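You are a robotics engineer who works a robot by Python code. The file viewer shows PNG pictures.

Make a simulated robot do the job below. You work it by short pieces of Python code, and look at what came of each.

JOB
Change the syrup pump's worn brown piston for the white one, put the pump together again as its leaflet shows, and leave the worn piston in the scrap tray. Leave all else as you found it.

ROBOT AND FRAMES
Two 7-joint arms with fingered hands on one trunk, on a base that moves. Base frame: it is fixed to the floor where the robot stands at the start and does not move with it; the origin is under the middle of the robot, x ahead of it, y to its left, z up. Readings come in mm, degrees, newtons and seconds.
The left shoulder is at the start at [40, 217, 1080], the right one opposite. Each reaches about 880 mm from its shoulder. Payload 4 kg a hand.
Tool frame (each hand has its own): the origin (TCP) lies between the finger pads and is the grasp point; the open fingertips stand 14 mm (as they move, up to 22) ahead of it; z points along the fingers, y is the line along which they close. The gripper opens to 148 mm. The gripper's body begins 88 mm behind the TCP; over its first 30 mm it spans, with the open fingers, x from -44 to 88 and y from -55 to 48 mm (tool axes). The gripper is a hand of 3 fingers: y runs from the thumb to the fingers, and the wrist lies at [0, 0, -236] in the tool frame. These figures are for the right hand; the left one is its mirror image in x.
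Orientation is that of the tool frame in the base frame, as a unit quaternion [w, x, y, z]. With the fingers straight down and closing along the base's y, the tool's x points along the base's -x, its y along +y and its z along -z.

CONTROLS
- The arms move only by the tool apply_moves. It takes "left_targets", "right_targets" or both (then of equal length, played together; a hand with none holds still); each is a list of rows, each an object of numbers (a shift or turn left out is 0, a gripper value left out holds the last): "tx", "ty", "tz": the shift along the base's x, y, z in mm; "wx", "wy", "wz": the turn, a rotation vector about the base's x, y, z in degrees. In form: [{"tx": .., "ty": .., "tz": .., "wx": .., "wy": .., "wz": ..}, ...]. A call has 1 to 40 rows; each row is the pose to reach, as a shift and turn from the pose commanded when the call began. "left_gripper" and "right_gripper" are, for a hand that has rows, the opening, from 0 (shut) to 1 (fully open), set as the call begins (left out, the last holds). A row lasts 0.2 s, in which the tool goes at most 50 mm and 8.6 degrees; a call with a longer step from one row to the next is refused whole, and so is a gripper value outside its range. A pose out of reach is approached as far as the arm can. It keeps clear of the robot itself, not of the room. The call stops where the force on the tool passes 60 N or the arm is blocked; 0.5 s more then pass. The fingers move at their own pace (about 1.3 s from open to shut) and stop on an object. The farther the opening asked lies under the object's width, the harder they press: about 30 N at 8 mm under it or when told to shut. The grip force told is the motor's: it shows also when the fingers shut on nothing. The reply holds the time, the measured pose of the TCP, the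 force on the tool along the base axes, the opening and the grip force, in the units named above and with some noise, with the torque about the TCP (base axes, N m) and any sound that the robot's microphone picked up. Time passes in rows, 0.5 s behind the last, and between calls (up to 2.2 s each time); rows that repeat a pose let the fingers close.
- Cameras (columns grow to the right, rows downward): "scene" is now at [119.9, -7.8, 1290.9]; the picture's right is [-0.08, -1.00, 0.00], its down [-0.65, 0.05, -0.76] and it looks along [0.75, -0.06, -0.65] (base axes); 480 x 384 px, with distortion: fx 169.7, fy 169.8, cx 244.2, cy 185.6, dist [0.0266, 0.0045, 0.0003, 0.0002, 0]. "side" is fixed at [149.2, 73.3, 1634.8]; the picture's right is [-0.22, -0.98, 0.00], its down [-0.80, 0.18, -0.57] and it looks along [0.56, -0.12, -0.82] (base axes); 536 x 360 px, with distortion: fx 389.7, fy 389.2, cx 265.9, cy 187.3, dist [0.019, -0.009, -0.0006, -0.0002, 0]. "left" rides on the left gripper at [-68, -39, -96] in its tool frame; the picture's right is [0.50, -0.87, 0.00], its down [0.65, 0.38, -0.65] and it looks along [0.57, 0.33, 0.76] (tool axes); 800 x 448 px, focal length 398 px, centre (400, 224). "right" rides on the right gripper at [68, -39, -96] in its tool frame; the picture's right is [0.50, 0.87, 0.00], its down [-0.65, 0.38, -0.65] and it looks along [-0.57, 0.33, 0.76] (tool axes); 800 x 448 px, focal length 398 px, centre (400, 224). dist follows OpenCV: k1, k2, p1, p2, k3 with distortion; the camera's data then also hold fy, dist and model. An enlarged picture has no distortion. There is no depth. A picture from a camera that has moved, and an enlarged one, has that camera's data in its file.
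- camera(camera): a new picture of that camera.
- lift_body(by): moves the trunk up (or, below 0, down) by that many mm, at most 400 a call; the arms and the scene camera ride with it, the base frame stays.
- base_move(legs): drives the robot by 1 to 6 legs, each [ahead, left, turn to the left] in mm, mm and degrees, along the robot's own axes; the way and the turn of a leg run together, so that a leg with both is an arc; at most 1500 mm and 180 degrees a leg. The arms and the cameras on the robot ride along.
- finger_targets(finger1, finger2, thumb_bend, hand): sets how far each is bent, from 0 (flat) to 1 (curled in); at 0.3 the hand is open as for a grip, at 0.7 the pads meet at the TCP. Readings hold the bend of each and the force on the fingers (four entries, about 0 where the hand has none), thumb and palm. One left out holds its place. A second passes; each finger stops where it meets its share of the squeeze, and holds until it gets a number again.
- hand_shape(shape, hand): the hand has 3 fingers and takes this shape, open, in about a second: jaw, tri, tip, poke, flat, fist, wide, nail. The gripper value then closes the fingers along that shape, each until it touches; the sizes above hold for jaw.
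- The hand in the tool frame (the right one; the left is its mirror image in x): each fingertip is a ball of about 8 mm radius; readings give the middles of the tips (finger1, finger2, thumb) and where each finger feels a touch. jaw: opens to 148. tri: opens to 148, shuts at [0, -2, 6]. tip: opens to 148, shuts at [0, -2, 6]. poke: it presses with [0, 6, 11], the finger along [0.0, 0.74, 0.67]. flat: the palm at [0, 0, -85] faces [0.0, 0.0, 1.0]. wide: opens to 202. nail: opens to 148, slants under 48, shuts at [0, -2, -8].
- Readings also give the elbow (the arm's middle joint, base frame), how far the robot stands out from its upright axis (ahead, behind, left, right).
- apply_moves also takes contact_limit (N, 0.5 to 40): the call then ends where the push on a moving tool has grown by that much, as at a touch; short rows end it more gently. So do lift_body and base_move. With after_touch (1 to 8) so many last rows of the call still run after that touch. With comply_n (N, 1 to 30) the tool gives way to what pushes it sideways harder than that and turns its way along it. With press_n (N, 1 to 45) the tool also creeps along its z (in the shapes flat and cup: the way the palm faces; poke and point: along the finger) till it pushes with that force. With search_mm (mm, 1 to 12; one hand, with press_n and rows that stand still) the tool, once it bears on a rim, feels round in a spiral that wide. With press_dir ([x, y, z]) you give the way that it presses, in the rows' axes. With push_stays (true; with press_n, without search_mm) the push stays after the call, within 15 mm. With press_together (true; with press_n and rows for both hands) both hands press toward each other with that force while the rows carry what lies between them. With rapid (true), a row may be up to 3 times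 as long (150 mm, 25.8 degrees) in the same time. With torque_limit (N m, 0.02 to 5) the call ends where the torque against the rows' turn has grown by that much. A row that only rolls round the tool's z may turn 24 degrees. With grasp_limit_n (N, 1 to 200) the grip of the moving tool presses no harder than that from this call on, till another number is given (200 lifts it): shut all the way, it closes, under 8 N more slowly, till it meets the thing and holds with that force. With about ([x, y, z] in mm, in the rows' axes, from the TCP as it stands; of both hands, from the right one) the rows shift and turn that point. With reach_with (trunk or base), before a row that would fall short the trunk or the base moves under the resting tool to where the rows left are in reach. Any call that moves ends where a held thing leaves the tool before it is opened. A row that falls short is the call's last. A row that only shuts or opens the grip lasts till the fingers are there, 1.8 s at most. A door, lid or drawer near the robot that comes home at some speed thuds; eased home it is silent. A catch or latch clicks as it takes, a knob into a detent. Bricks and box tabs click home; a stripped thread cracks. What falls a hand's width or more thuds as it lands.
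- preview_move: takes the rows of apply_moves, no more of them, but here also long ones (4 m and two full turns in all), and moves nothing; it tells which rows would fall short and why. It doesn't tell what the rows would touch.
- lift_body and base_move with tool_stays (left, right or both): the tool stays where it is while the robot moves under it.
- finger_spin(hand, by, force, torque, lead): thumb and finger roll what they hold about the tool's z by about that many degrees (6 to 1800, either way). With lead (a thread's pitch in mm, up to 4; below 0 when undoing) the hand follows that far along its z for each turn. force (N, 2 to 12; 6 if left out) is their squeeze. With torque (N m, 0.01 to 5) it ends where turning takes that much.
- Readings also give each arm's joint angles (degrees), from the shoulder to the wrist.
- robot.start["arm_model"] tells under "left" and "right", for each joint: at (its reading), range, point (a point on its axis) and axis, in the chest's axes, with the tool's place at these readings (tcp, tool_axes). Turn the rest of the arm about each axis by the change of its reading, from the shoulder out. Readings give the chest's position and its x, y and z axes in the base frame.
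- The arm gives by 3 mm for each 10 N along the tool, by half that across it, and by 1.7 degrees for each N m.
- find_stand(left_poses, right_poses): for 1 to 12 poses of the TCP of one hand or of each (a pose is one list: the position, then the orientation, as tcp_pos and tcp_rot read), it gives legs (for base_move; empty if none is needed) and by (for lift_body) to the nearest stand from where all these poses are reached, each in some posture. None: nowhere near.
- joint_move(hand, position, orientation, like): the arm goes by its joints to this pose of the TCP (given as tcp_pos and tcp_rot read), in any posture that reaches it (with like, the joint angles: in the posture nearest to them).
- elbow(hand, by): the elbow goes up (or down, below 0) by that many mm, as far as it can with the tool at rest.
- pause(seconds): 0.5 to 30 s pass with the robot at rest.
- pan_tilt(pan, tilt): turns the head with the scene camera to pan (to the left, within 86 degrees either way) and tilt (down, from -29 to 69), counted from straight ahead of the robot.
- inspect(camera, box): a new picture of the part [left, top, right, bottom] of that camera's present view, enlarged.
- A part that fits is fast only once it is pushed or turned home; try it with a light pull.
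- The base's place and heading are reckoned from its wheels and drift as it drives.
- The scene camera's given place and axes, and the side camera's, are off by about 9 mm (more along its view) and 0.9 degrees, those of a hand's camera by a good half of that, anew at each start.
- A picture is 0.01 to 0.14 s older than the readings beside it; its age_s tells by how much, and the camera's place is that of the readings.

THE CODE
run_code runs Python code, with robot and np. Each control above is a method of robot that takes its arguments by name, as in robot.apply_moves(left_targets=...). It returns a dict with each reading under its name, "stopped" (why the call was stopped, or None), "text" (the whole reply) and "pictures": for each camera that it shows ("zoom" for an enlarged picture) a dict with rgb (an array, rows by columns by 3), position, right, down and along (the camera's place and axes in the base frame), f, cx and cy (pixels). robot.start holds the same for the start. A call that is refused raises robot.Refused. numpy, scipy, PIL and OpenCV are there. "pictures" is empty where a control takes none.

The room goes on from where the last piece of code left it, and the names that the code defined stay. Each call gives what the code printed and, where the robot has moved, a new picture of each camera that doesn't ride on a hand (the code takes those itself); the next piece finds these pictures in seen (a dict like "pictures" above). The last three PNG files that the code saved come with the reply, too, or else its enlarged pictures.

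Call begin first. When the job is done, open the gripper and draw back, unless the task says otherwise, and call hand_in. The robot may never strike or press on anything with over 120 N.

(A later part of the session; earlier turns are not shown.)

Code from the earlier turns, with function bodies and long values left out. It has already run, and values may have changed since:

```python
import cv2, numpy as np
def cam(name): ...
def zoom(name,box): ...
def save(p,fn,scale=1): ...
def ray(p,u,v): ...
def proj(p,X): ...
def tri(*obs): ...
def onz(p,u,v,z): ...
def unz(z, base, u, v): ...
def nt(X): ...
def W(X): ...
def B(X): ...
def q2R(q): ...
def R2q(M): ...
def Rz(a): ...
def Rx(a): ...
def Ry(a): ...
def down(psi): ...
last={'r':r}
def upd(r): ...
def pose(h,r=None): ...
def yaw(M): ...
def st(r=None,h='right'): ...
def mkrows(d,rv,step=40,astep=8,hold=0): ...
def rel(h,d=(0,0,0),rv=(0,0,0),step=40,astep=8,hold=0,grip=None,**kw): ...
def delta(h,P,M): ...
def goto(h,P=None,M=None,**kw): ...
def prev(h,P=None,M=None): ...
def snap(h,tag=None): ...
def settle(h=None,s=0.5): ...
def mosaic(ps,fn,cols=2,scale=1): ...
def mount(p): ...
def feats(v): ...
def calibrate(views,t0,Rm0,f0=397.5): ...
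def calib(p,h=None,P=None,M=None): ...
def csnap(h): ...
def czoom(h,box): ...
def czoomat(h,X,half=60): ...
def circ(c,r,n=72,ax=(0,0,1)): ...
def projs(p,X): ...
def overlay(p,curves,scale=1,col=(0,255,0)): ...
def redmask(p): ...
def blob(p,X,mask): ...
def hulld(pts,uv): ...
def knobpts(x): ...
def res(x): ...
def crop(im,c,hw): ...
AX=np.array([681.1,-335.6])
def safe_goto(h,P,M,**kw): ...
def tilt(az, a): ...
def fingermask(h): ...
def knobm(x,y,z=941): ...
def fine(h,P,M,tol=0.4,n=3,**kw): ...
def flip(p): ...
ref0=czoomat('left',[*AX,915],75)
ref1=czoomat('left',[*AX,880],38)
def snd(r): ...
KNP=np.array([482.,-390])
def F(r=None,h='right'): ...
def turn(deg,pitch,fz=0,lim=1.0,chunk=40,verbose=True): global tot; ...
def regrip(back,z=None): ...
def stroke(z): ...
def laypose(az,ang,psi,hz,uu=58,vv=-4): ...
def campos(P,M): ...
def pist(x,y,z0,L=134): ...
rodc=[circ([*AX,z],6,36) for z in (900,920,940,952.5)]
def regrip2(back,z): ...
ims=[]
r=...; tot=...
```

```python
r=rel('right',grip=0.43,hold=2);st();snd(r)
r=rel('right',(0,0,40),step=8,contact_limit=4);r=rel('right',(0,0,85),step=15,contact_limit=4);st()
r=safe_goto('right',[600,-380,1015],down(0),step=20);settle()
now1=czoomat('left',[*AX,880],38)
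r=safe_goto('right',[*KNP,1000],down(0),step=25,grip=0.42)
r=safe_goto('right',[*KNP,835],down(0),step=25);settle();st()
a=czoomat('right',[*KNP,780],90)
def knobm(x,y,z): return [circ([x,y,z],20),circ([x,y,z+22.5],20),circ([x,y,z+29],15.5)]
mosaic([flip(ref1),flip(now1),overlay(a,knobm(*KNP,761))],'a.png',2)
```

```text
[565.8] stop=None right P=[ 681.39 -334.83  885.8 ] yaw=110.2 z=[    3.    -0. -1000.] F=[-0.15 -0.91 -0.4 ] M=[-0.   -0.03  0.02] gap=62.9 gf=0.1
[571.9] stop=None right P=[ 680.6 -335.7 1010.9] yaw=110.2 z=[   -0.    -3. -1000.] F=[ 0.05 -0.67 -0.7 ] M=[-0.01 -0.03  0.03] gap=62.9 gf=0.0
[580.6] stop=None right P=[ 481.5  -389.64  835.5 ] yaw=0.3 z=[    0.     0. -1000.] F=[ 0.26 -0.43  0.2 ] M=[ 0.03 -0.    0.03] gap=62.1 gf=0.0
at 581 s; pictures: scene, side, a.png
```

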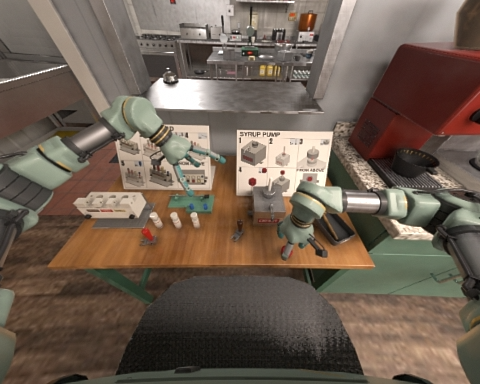

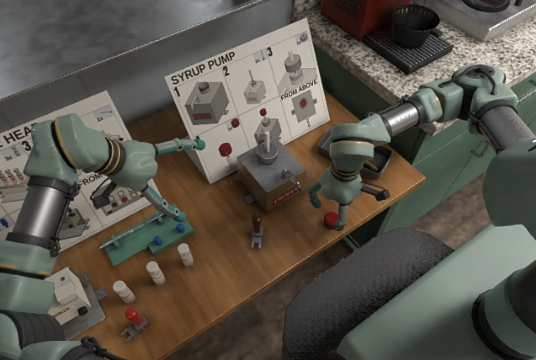

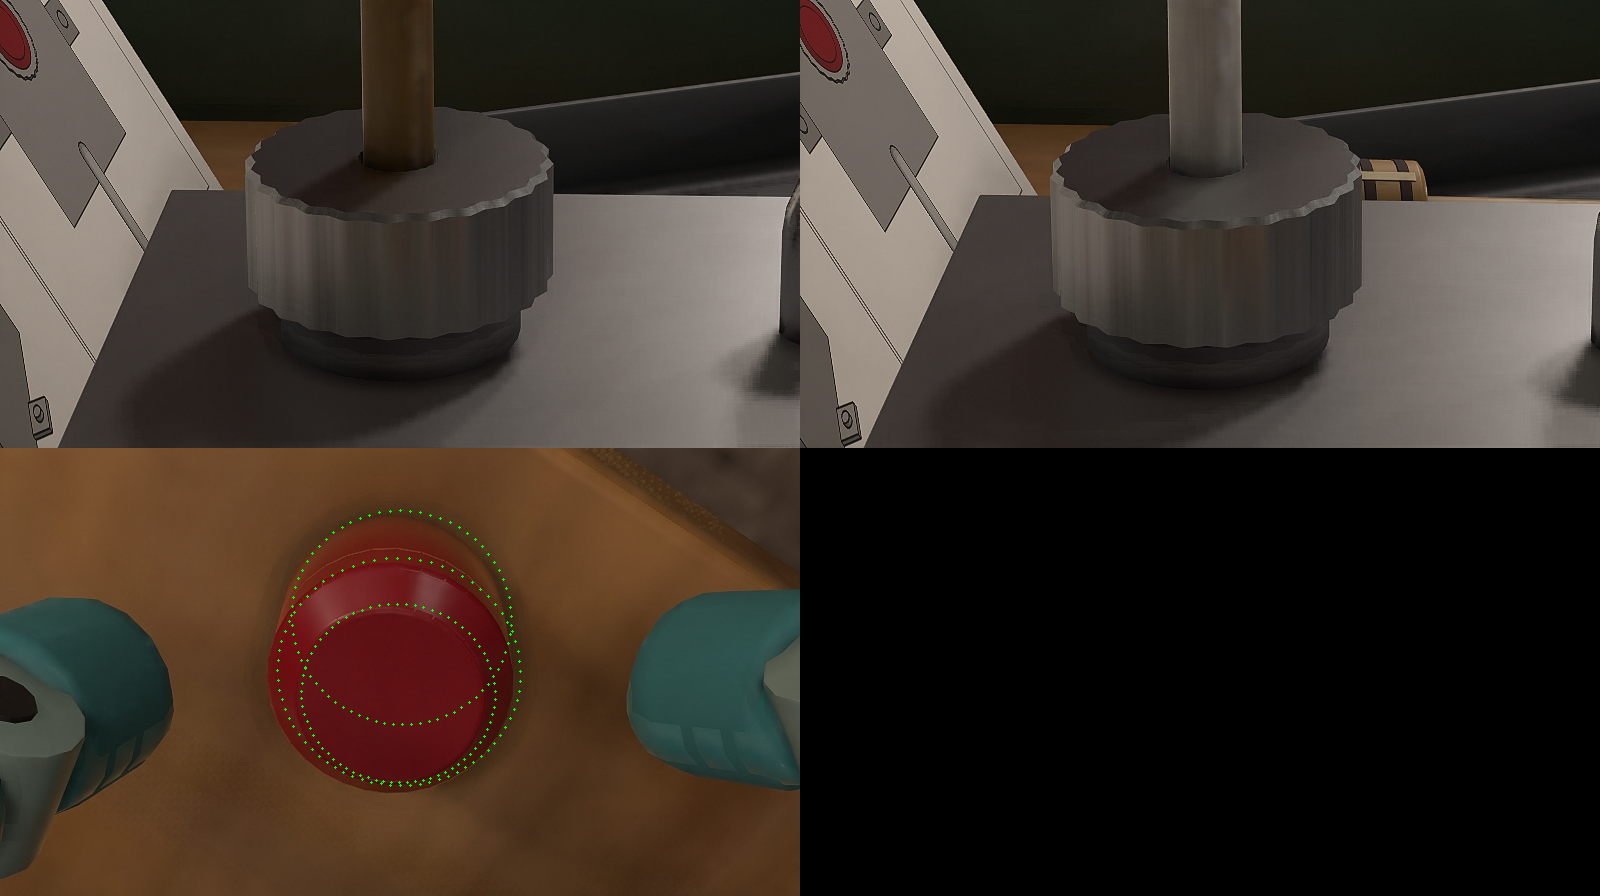

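```python
KN2=np.array([483.3,-390.6])
r=goto('right',[*KN2,800],down(0),step=10,contact_limit=4);settle();st()
r=goto('right',[*KN2,779.5],down(0),step=3,contact_limit=3);settle();st()
r=rel('right',grip=0.17,hold=8,grasp_limit_n=6); st()
r=rel('right',grip=0.15,hold=4,grasp_limit_n=25); st(); print(r['right_fingertips'],r['right_finger forces'])
Pg,Mg=pose('right')
g0=czoomat('right',Pg,90)
r=rel('right',(0,0,15),step=4);r=rel('right',(0,0,45),step=15);settle();st()
r=safe_goto('right',[*KN2,1020],down(0),step=25)
r=safe_goto('right',[*AX,1020],down(0),step=20);settle()
r=goto('right',[*AX,981],down(0),step=5,contact_limit=2);settle();st()
P,M=pose('right')
zr=czoomat('right',[*AX,955],110);zl=czoomat('left',[*AX,960],40)
km=knobm(*AX,P[2]-(Pg[2]-761))
save(overlay(zr,rodc+km,2),'a.png');save(flip(overlay(zl,rodc+km,2)),'b.png')
```

```text
[583.0] stop=None right P=[ 480.99 -390.09  800.2 ] yaw=0.3 z=[    0.     0. -1000.] F=[ 0.41 -0.06  0.2 ] M=[-0.03  0.   -0.01] gap=62.1 gf=0.0
[585.4] stop=None right P=[ 485.69 -391.01  778.3 ] yaw=-0.2 z=[   -2.     0. -1000.] F=[0.04 0.09 0.2 ] M=[ 0.03 -0.01  0.03] gap=62.1 gf=0.0
[587.8] stop=None right P=[ 485.65 -391.11  778.2 ] yaw=-0.2 z=[   -2.     0. -1000.] F=[-0.61  0.35  0.  ] M=[ 0.04 -0.03 -0.03] gap=34.9 gf=6.3
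[589.2] stop=None right P=[ 485.65 -391.11  778.2 ] yaw=-0.2 z=[   -2.     0. -1000.] F=[0.11 0.28 0.4 ] M=[-0.   -0.03  0.  ] gap=35.3 gf=24.5
[[21.6, 12.6, 4.2], [-20.0, 12.5, 4.9], [0.3, -22.8, 5.1]] [22.6, 21.9, 0.0, 0.1, 23.2, 0.1]
[592.2] stop=None right P=[ 484.07 -391.01  839.7 ] yaw=-0.2 z=[   -2.     0. -1000.] F=[ 0.46 -0.19  0.2 ] M=[ 0.    0.01 -0.01] gap=35.3 gf=24.9
[600.0] stop=None right P=[ 680.91 -333.88  980.6 ] yaw=-0.3 z=[    2.    -2. -1000.] F=[-0.41 -0.48 -0.4 ] M=[ 0.01 -0.   -0.02] gap=35.3 gf=25.5
at 600 s; pictures: scene, side, a.png, b.png
```

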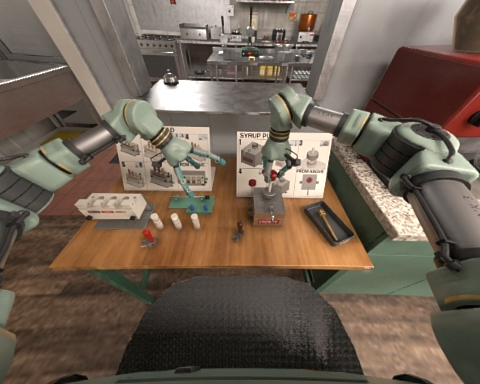

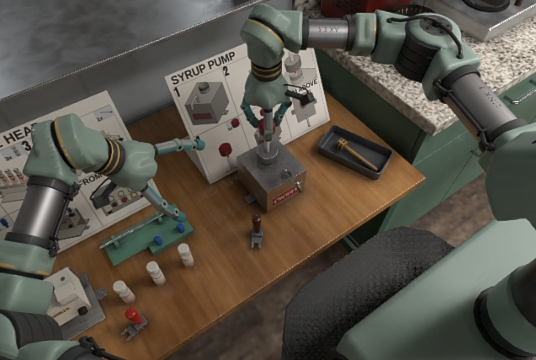

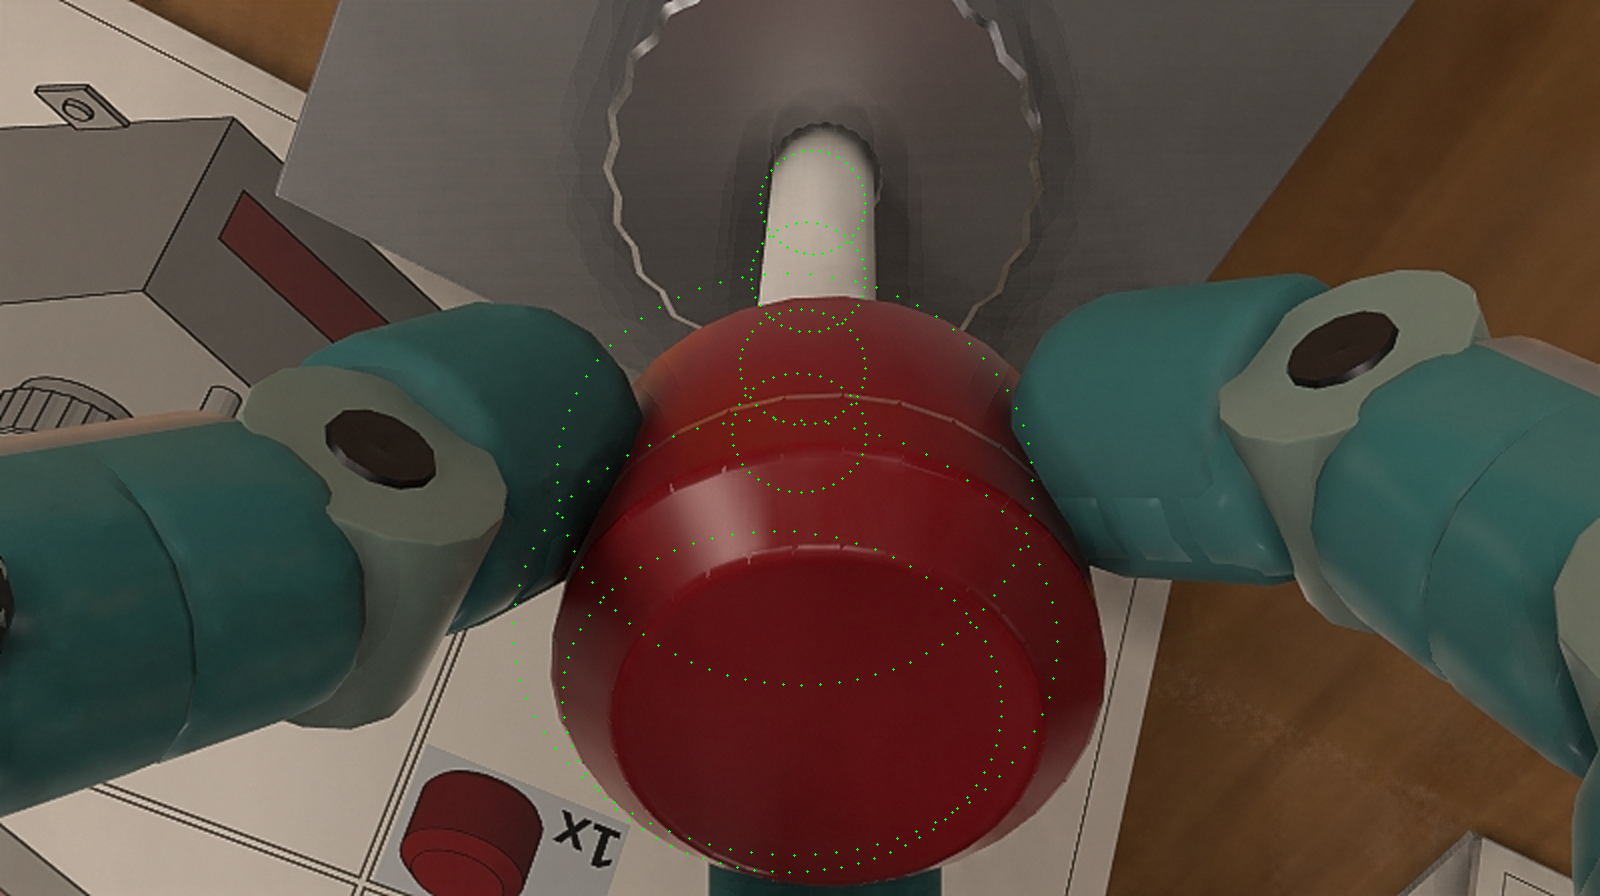

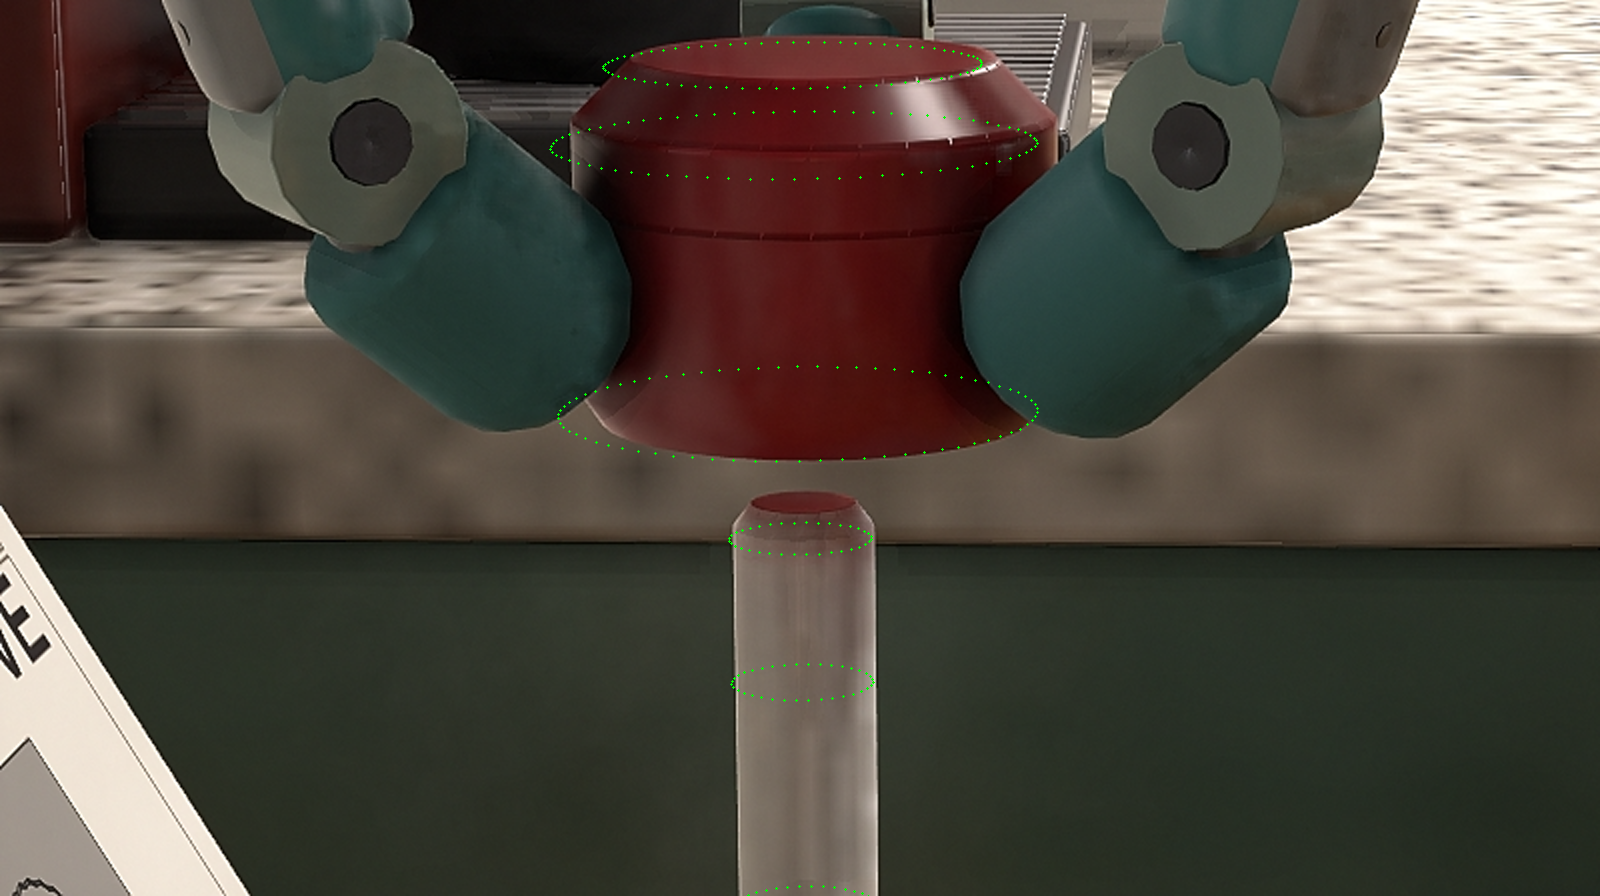

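```python
r=rel('right',(1.4,-1.45,-5),step=2,contact_limit=2,hold=1);settle();st()
P,M=pose('right')
zr=czoomat('right',[*AX,955],110);zl=czoomat('left',[*AX,960],40)
km=knobm(*AX,P[2]-(Pg[2]-761))
save(overlay(zr,rodc+km,2),'a.png');save(flip(overlay(zl,rodc+km,2)),'b.png')
```

```text
[601.8] stop=None right P=[ 682.26 -335.62  974.9 ] yaw=-0.3 z=[    2.    -2. -1000.] F=[ 0.21  0.78 -0.6 ] M=[ 0.01 -0.02  0.02] gap=35.3 gf=25.2
at 602 s; pictures: scene, side, a.png, b.png
```

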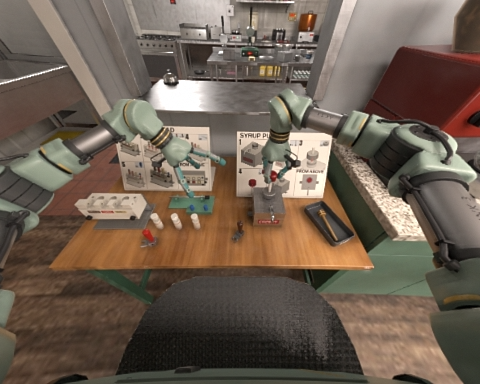

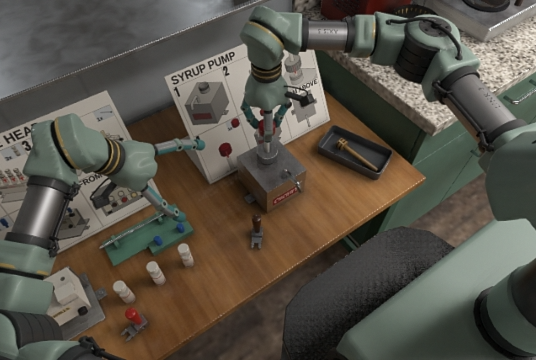

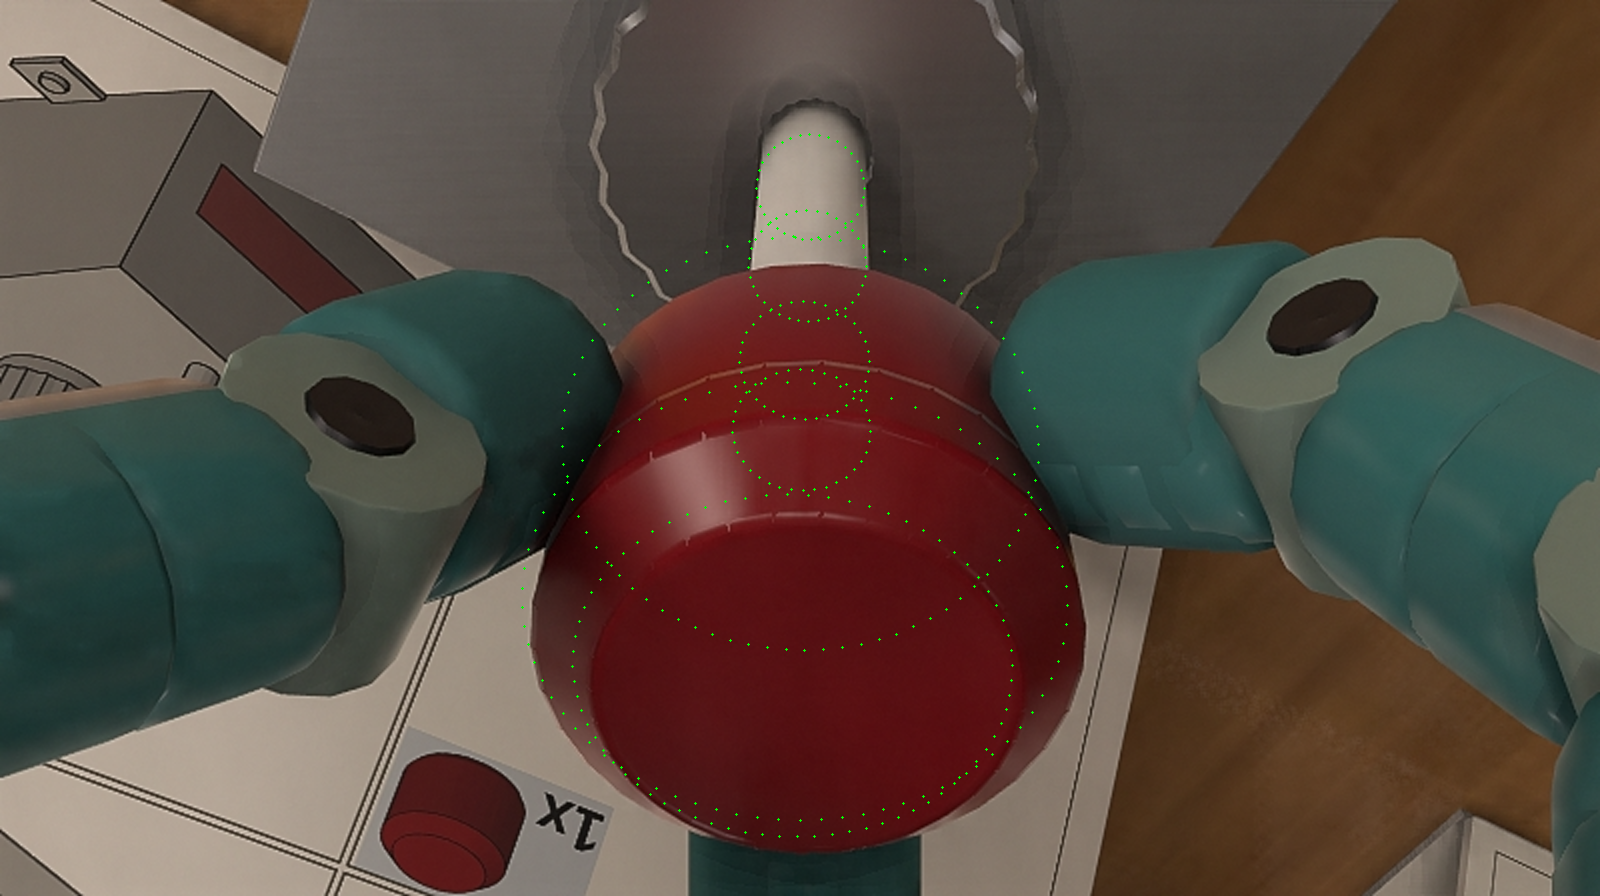

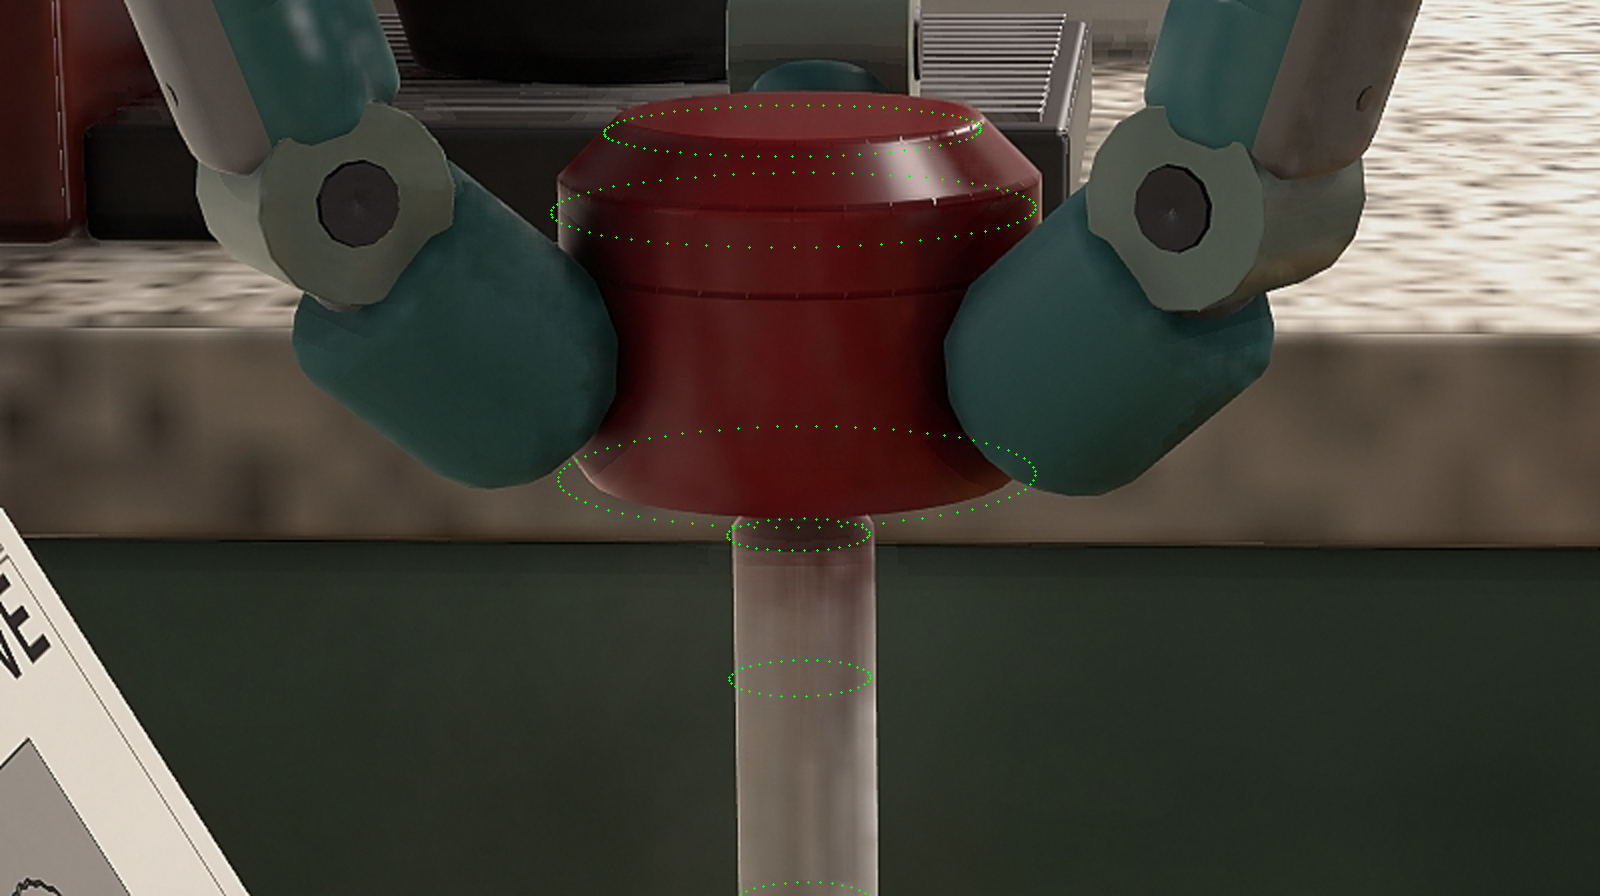

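```python
r=rel('right',(0,-0.7,-0.5),contact_limit=2)
r=rel('right',(0,0,-24),step=0.8,contact_limit=4);st();snd(r)
z=pose('right')[0][2]
if z<959:
    r=rel('right',(0,0,-3),step=0.4,contact_limit=10);st();snd(r)
mosaic([flip(ref0),flip(czoomat('left',[*AX,915],75))],'a.png',2)
```

```text
[609.1] stop=stopped in row 30 (right hand): the force on the tool changed by as much as was asked; the commanded pose now lies on the row's line, as far along as the tool got right P=[ 681.41 -337.43  953.1 ] yaw=-0.3 z=[    2.    -2. -1000.] F=[-0.44  0.5   0.9 ] M=[ 0.01 -0.01  0.01] gap=35.1 gf=25.4
  >> ["stopped in row 30 (right hand): the force on the tool changed by as much as was asked; the commanded pose now lies on the row's line, as far along as the tool got"]
[610.9] stop=None right P=[ 681.75 -337.14  952.9 ] yaw=-0.3 z=[    4.    -1. -1000.] F=[-0.56 -0.31  5.8 ] M=[-0.01  0.03  0.02] gap=35.1 gf=25.1
at 611 s; pictures: scene, side, a.png
```

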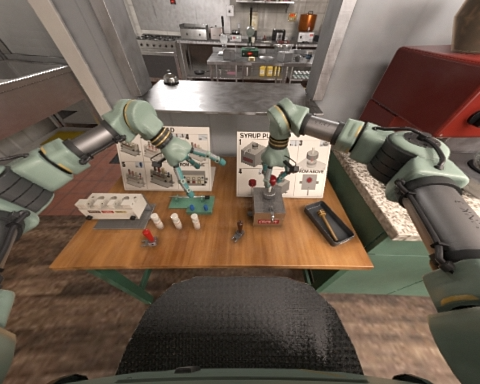

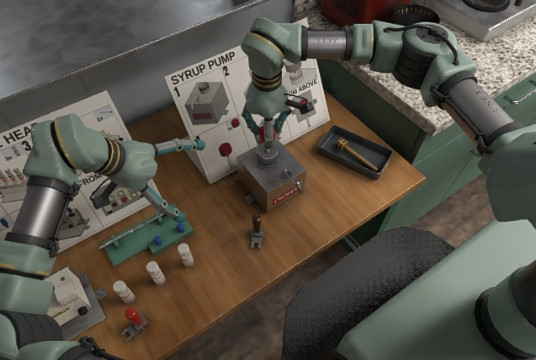

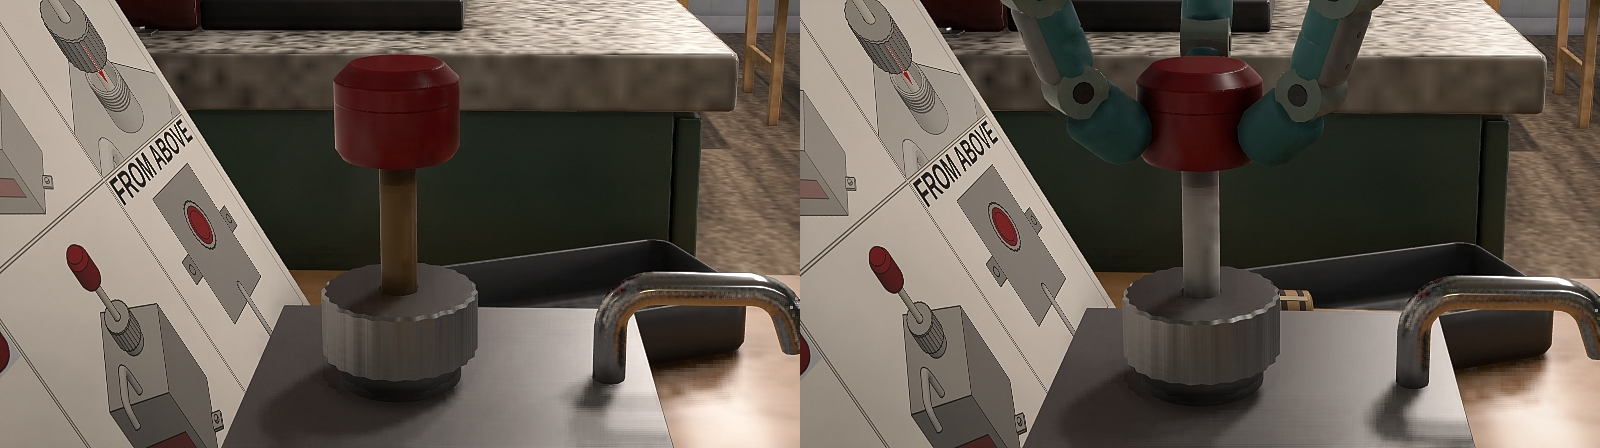

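```python
r=rel('right',(0,0,1.5))
r=rel('right',grip=0.45,hold=2);st();snd(r)
r=rel('right',(0,0,40),step=8,contact_limit=4);r=rel('right',(0,0,70),step=20);st()
r=safe_goto('right',[520,-470,1180],down(0),step=25,grip=1.0);settle(s=1.5)
fin=czoomat('left',[*AX,915],75)
fr=csnap('right')
r=safe_goto('left',[600,20,1120],tilt(-87,15)@down(123),step=25)
r=safe_goto('left',[540,40,1200],down(123),step=25);settle();st(h=None)
zs=zoom('side',[80,90,440,330])
d0=np.asarray(robot.start['pictures']['side']['rgb']);d1=np.asarray(cam('side')['rgb'])
mosaic([flip(ref0),flip(fin)],'a.png',2)
mosaic([d0,d1],'b.png',2,1.5)
mosaic([fr,zoom('scene',[60,120,380,290])],'c.png',2)
```

```text
[613.5] stop=None right P=[ 682.21 -336.79  952.7 ] yaw=-0.3 z=[    2.    -2. -1000.] F=[-0.21 -0.24  0.  ] M=[ 0.01 -0.01  0.03] gap=67.0 gf=0.1
[616.9] stop=None right P=[ 682.16 -336.66 1061.5 ] yaw=-0.3 z=[    4.    -1. -1000.] F=[-0.24  0.21  0.2 ] M=[-0.01  0.01  0.01] gap=67.0 gf=0.0
[625.0] stop=None left P=[ 540.21   41.56 1202.5 ] yaw=123.1 z=[    3.     3. -1000.] F=[-0.72  0.08  0.4 ] M=[0.   0.01 0.01] gap=147.6 gf=0.0
[625.0] stop=None right P=[ 519.97 -470.87 1180.3 ] yaw=0.3 z=[   -2.     0. -1000.] F=[0.49 0.67 0.1 ] M=[ 0.01 -0.01  0.01] gap=147.7 gf=0.0
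at 625 s; pictures: scene, side, a.png, b.png, c.png
```

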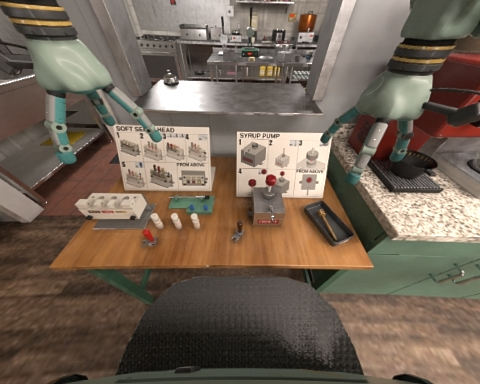

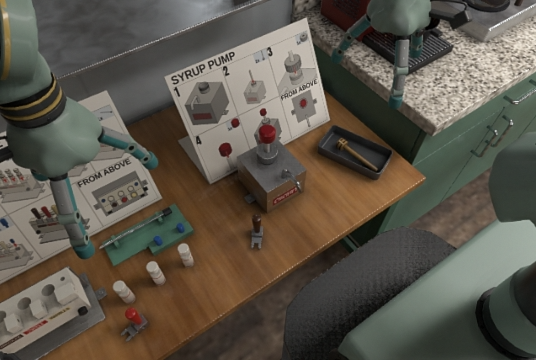

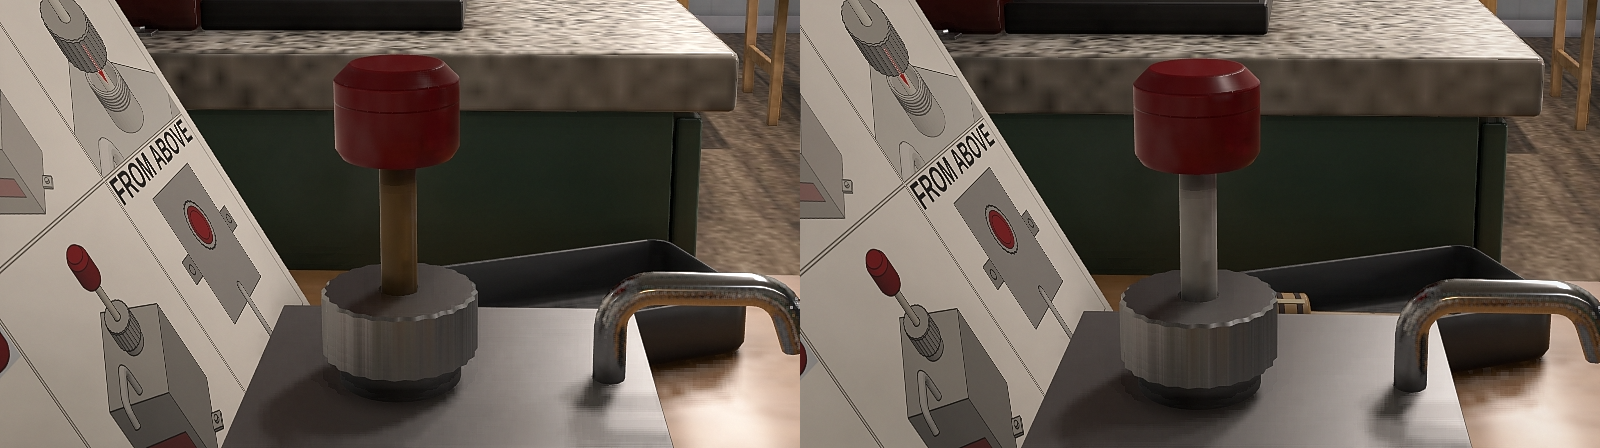

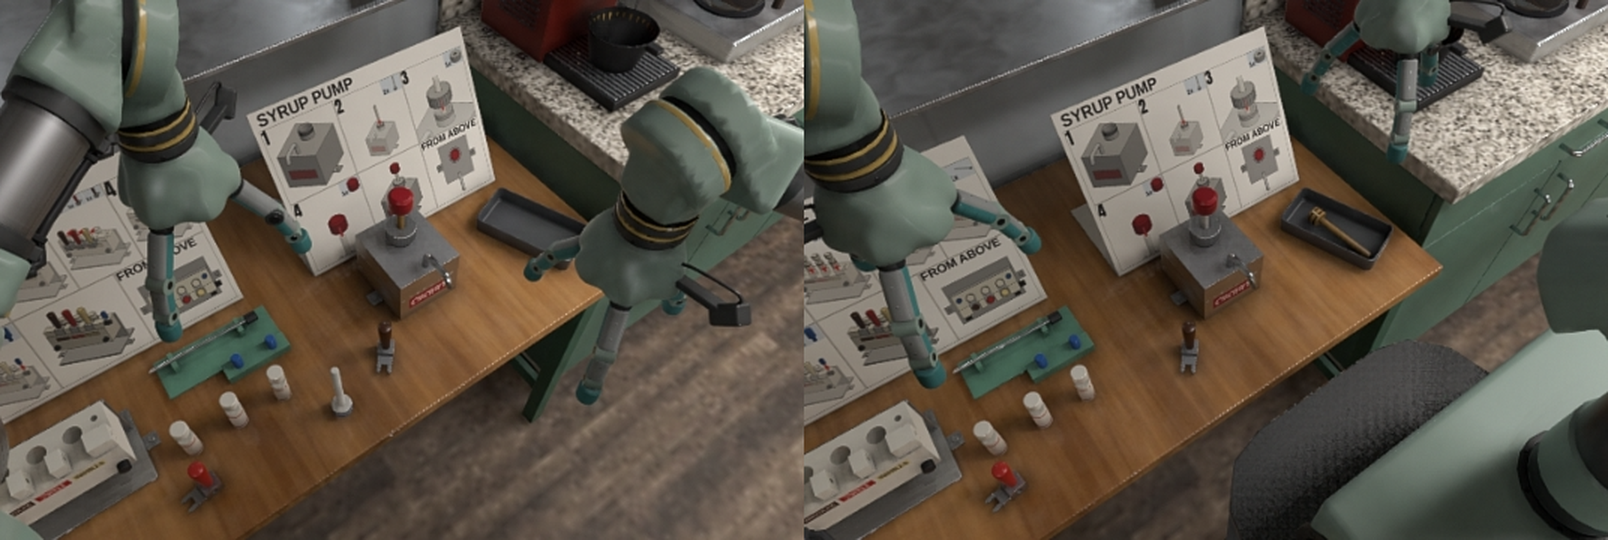

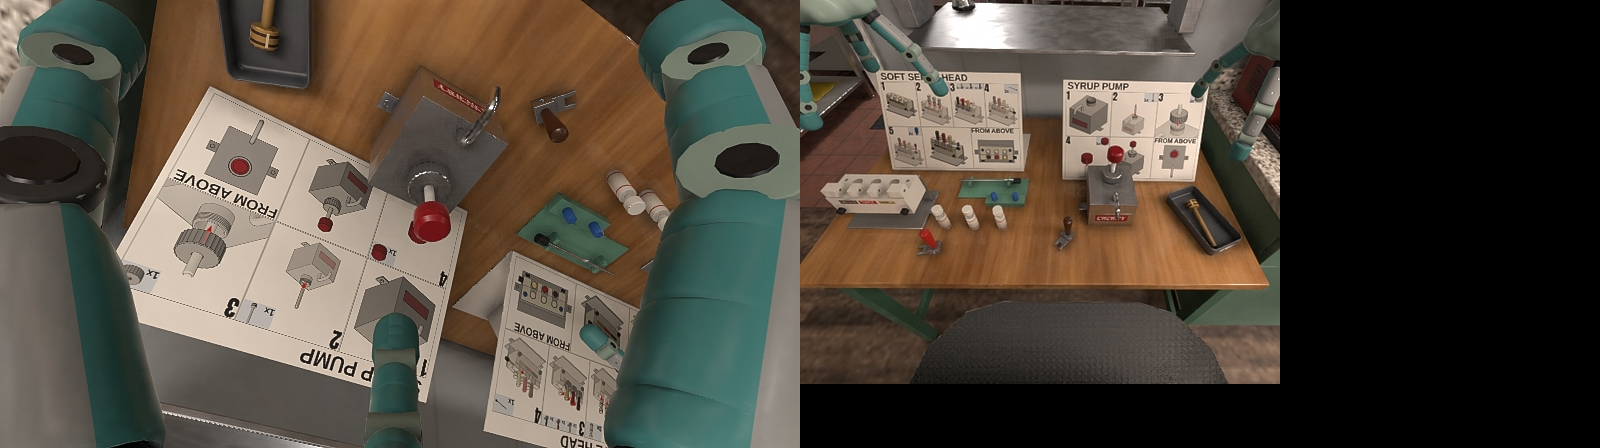

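Request:
hand_in()

```text
Handed in.
```

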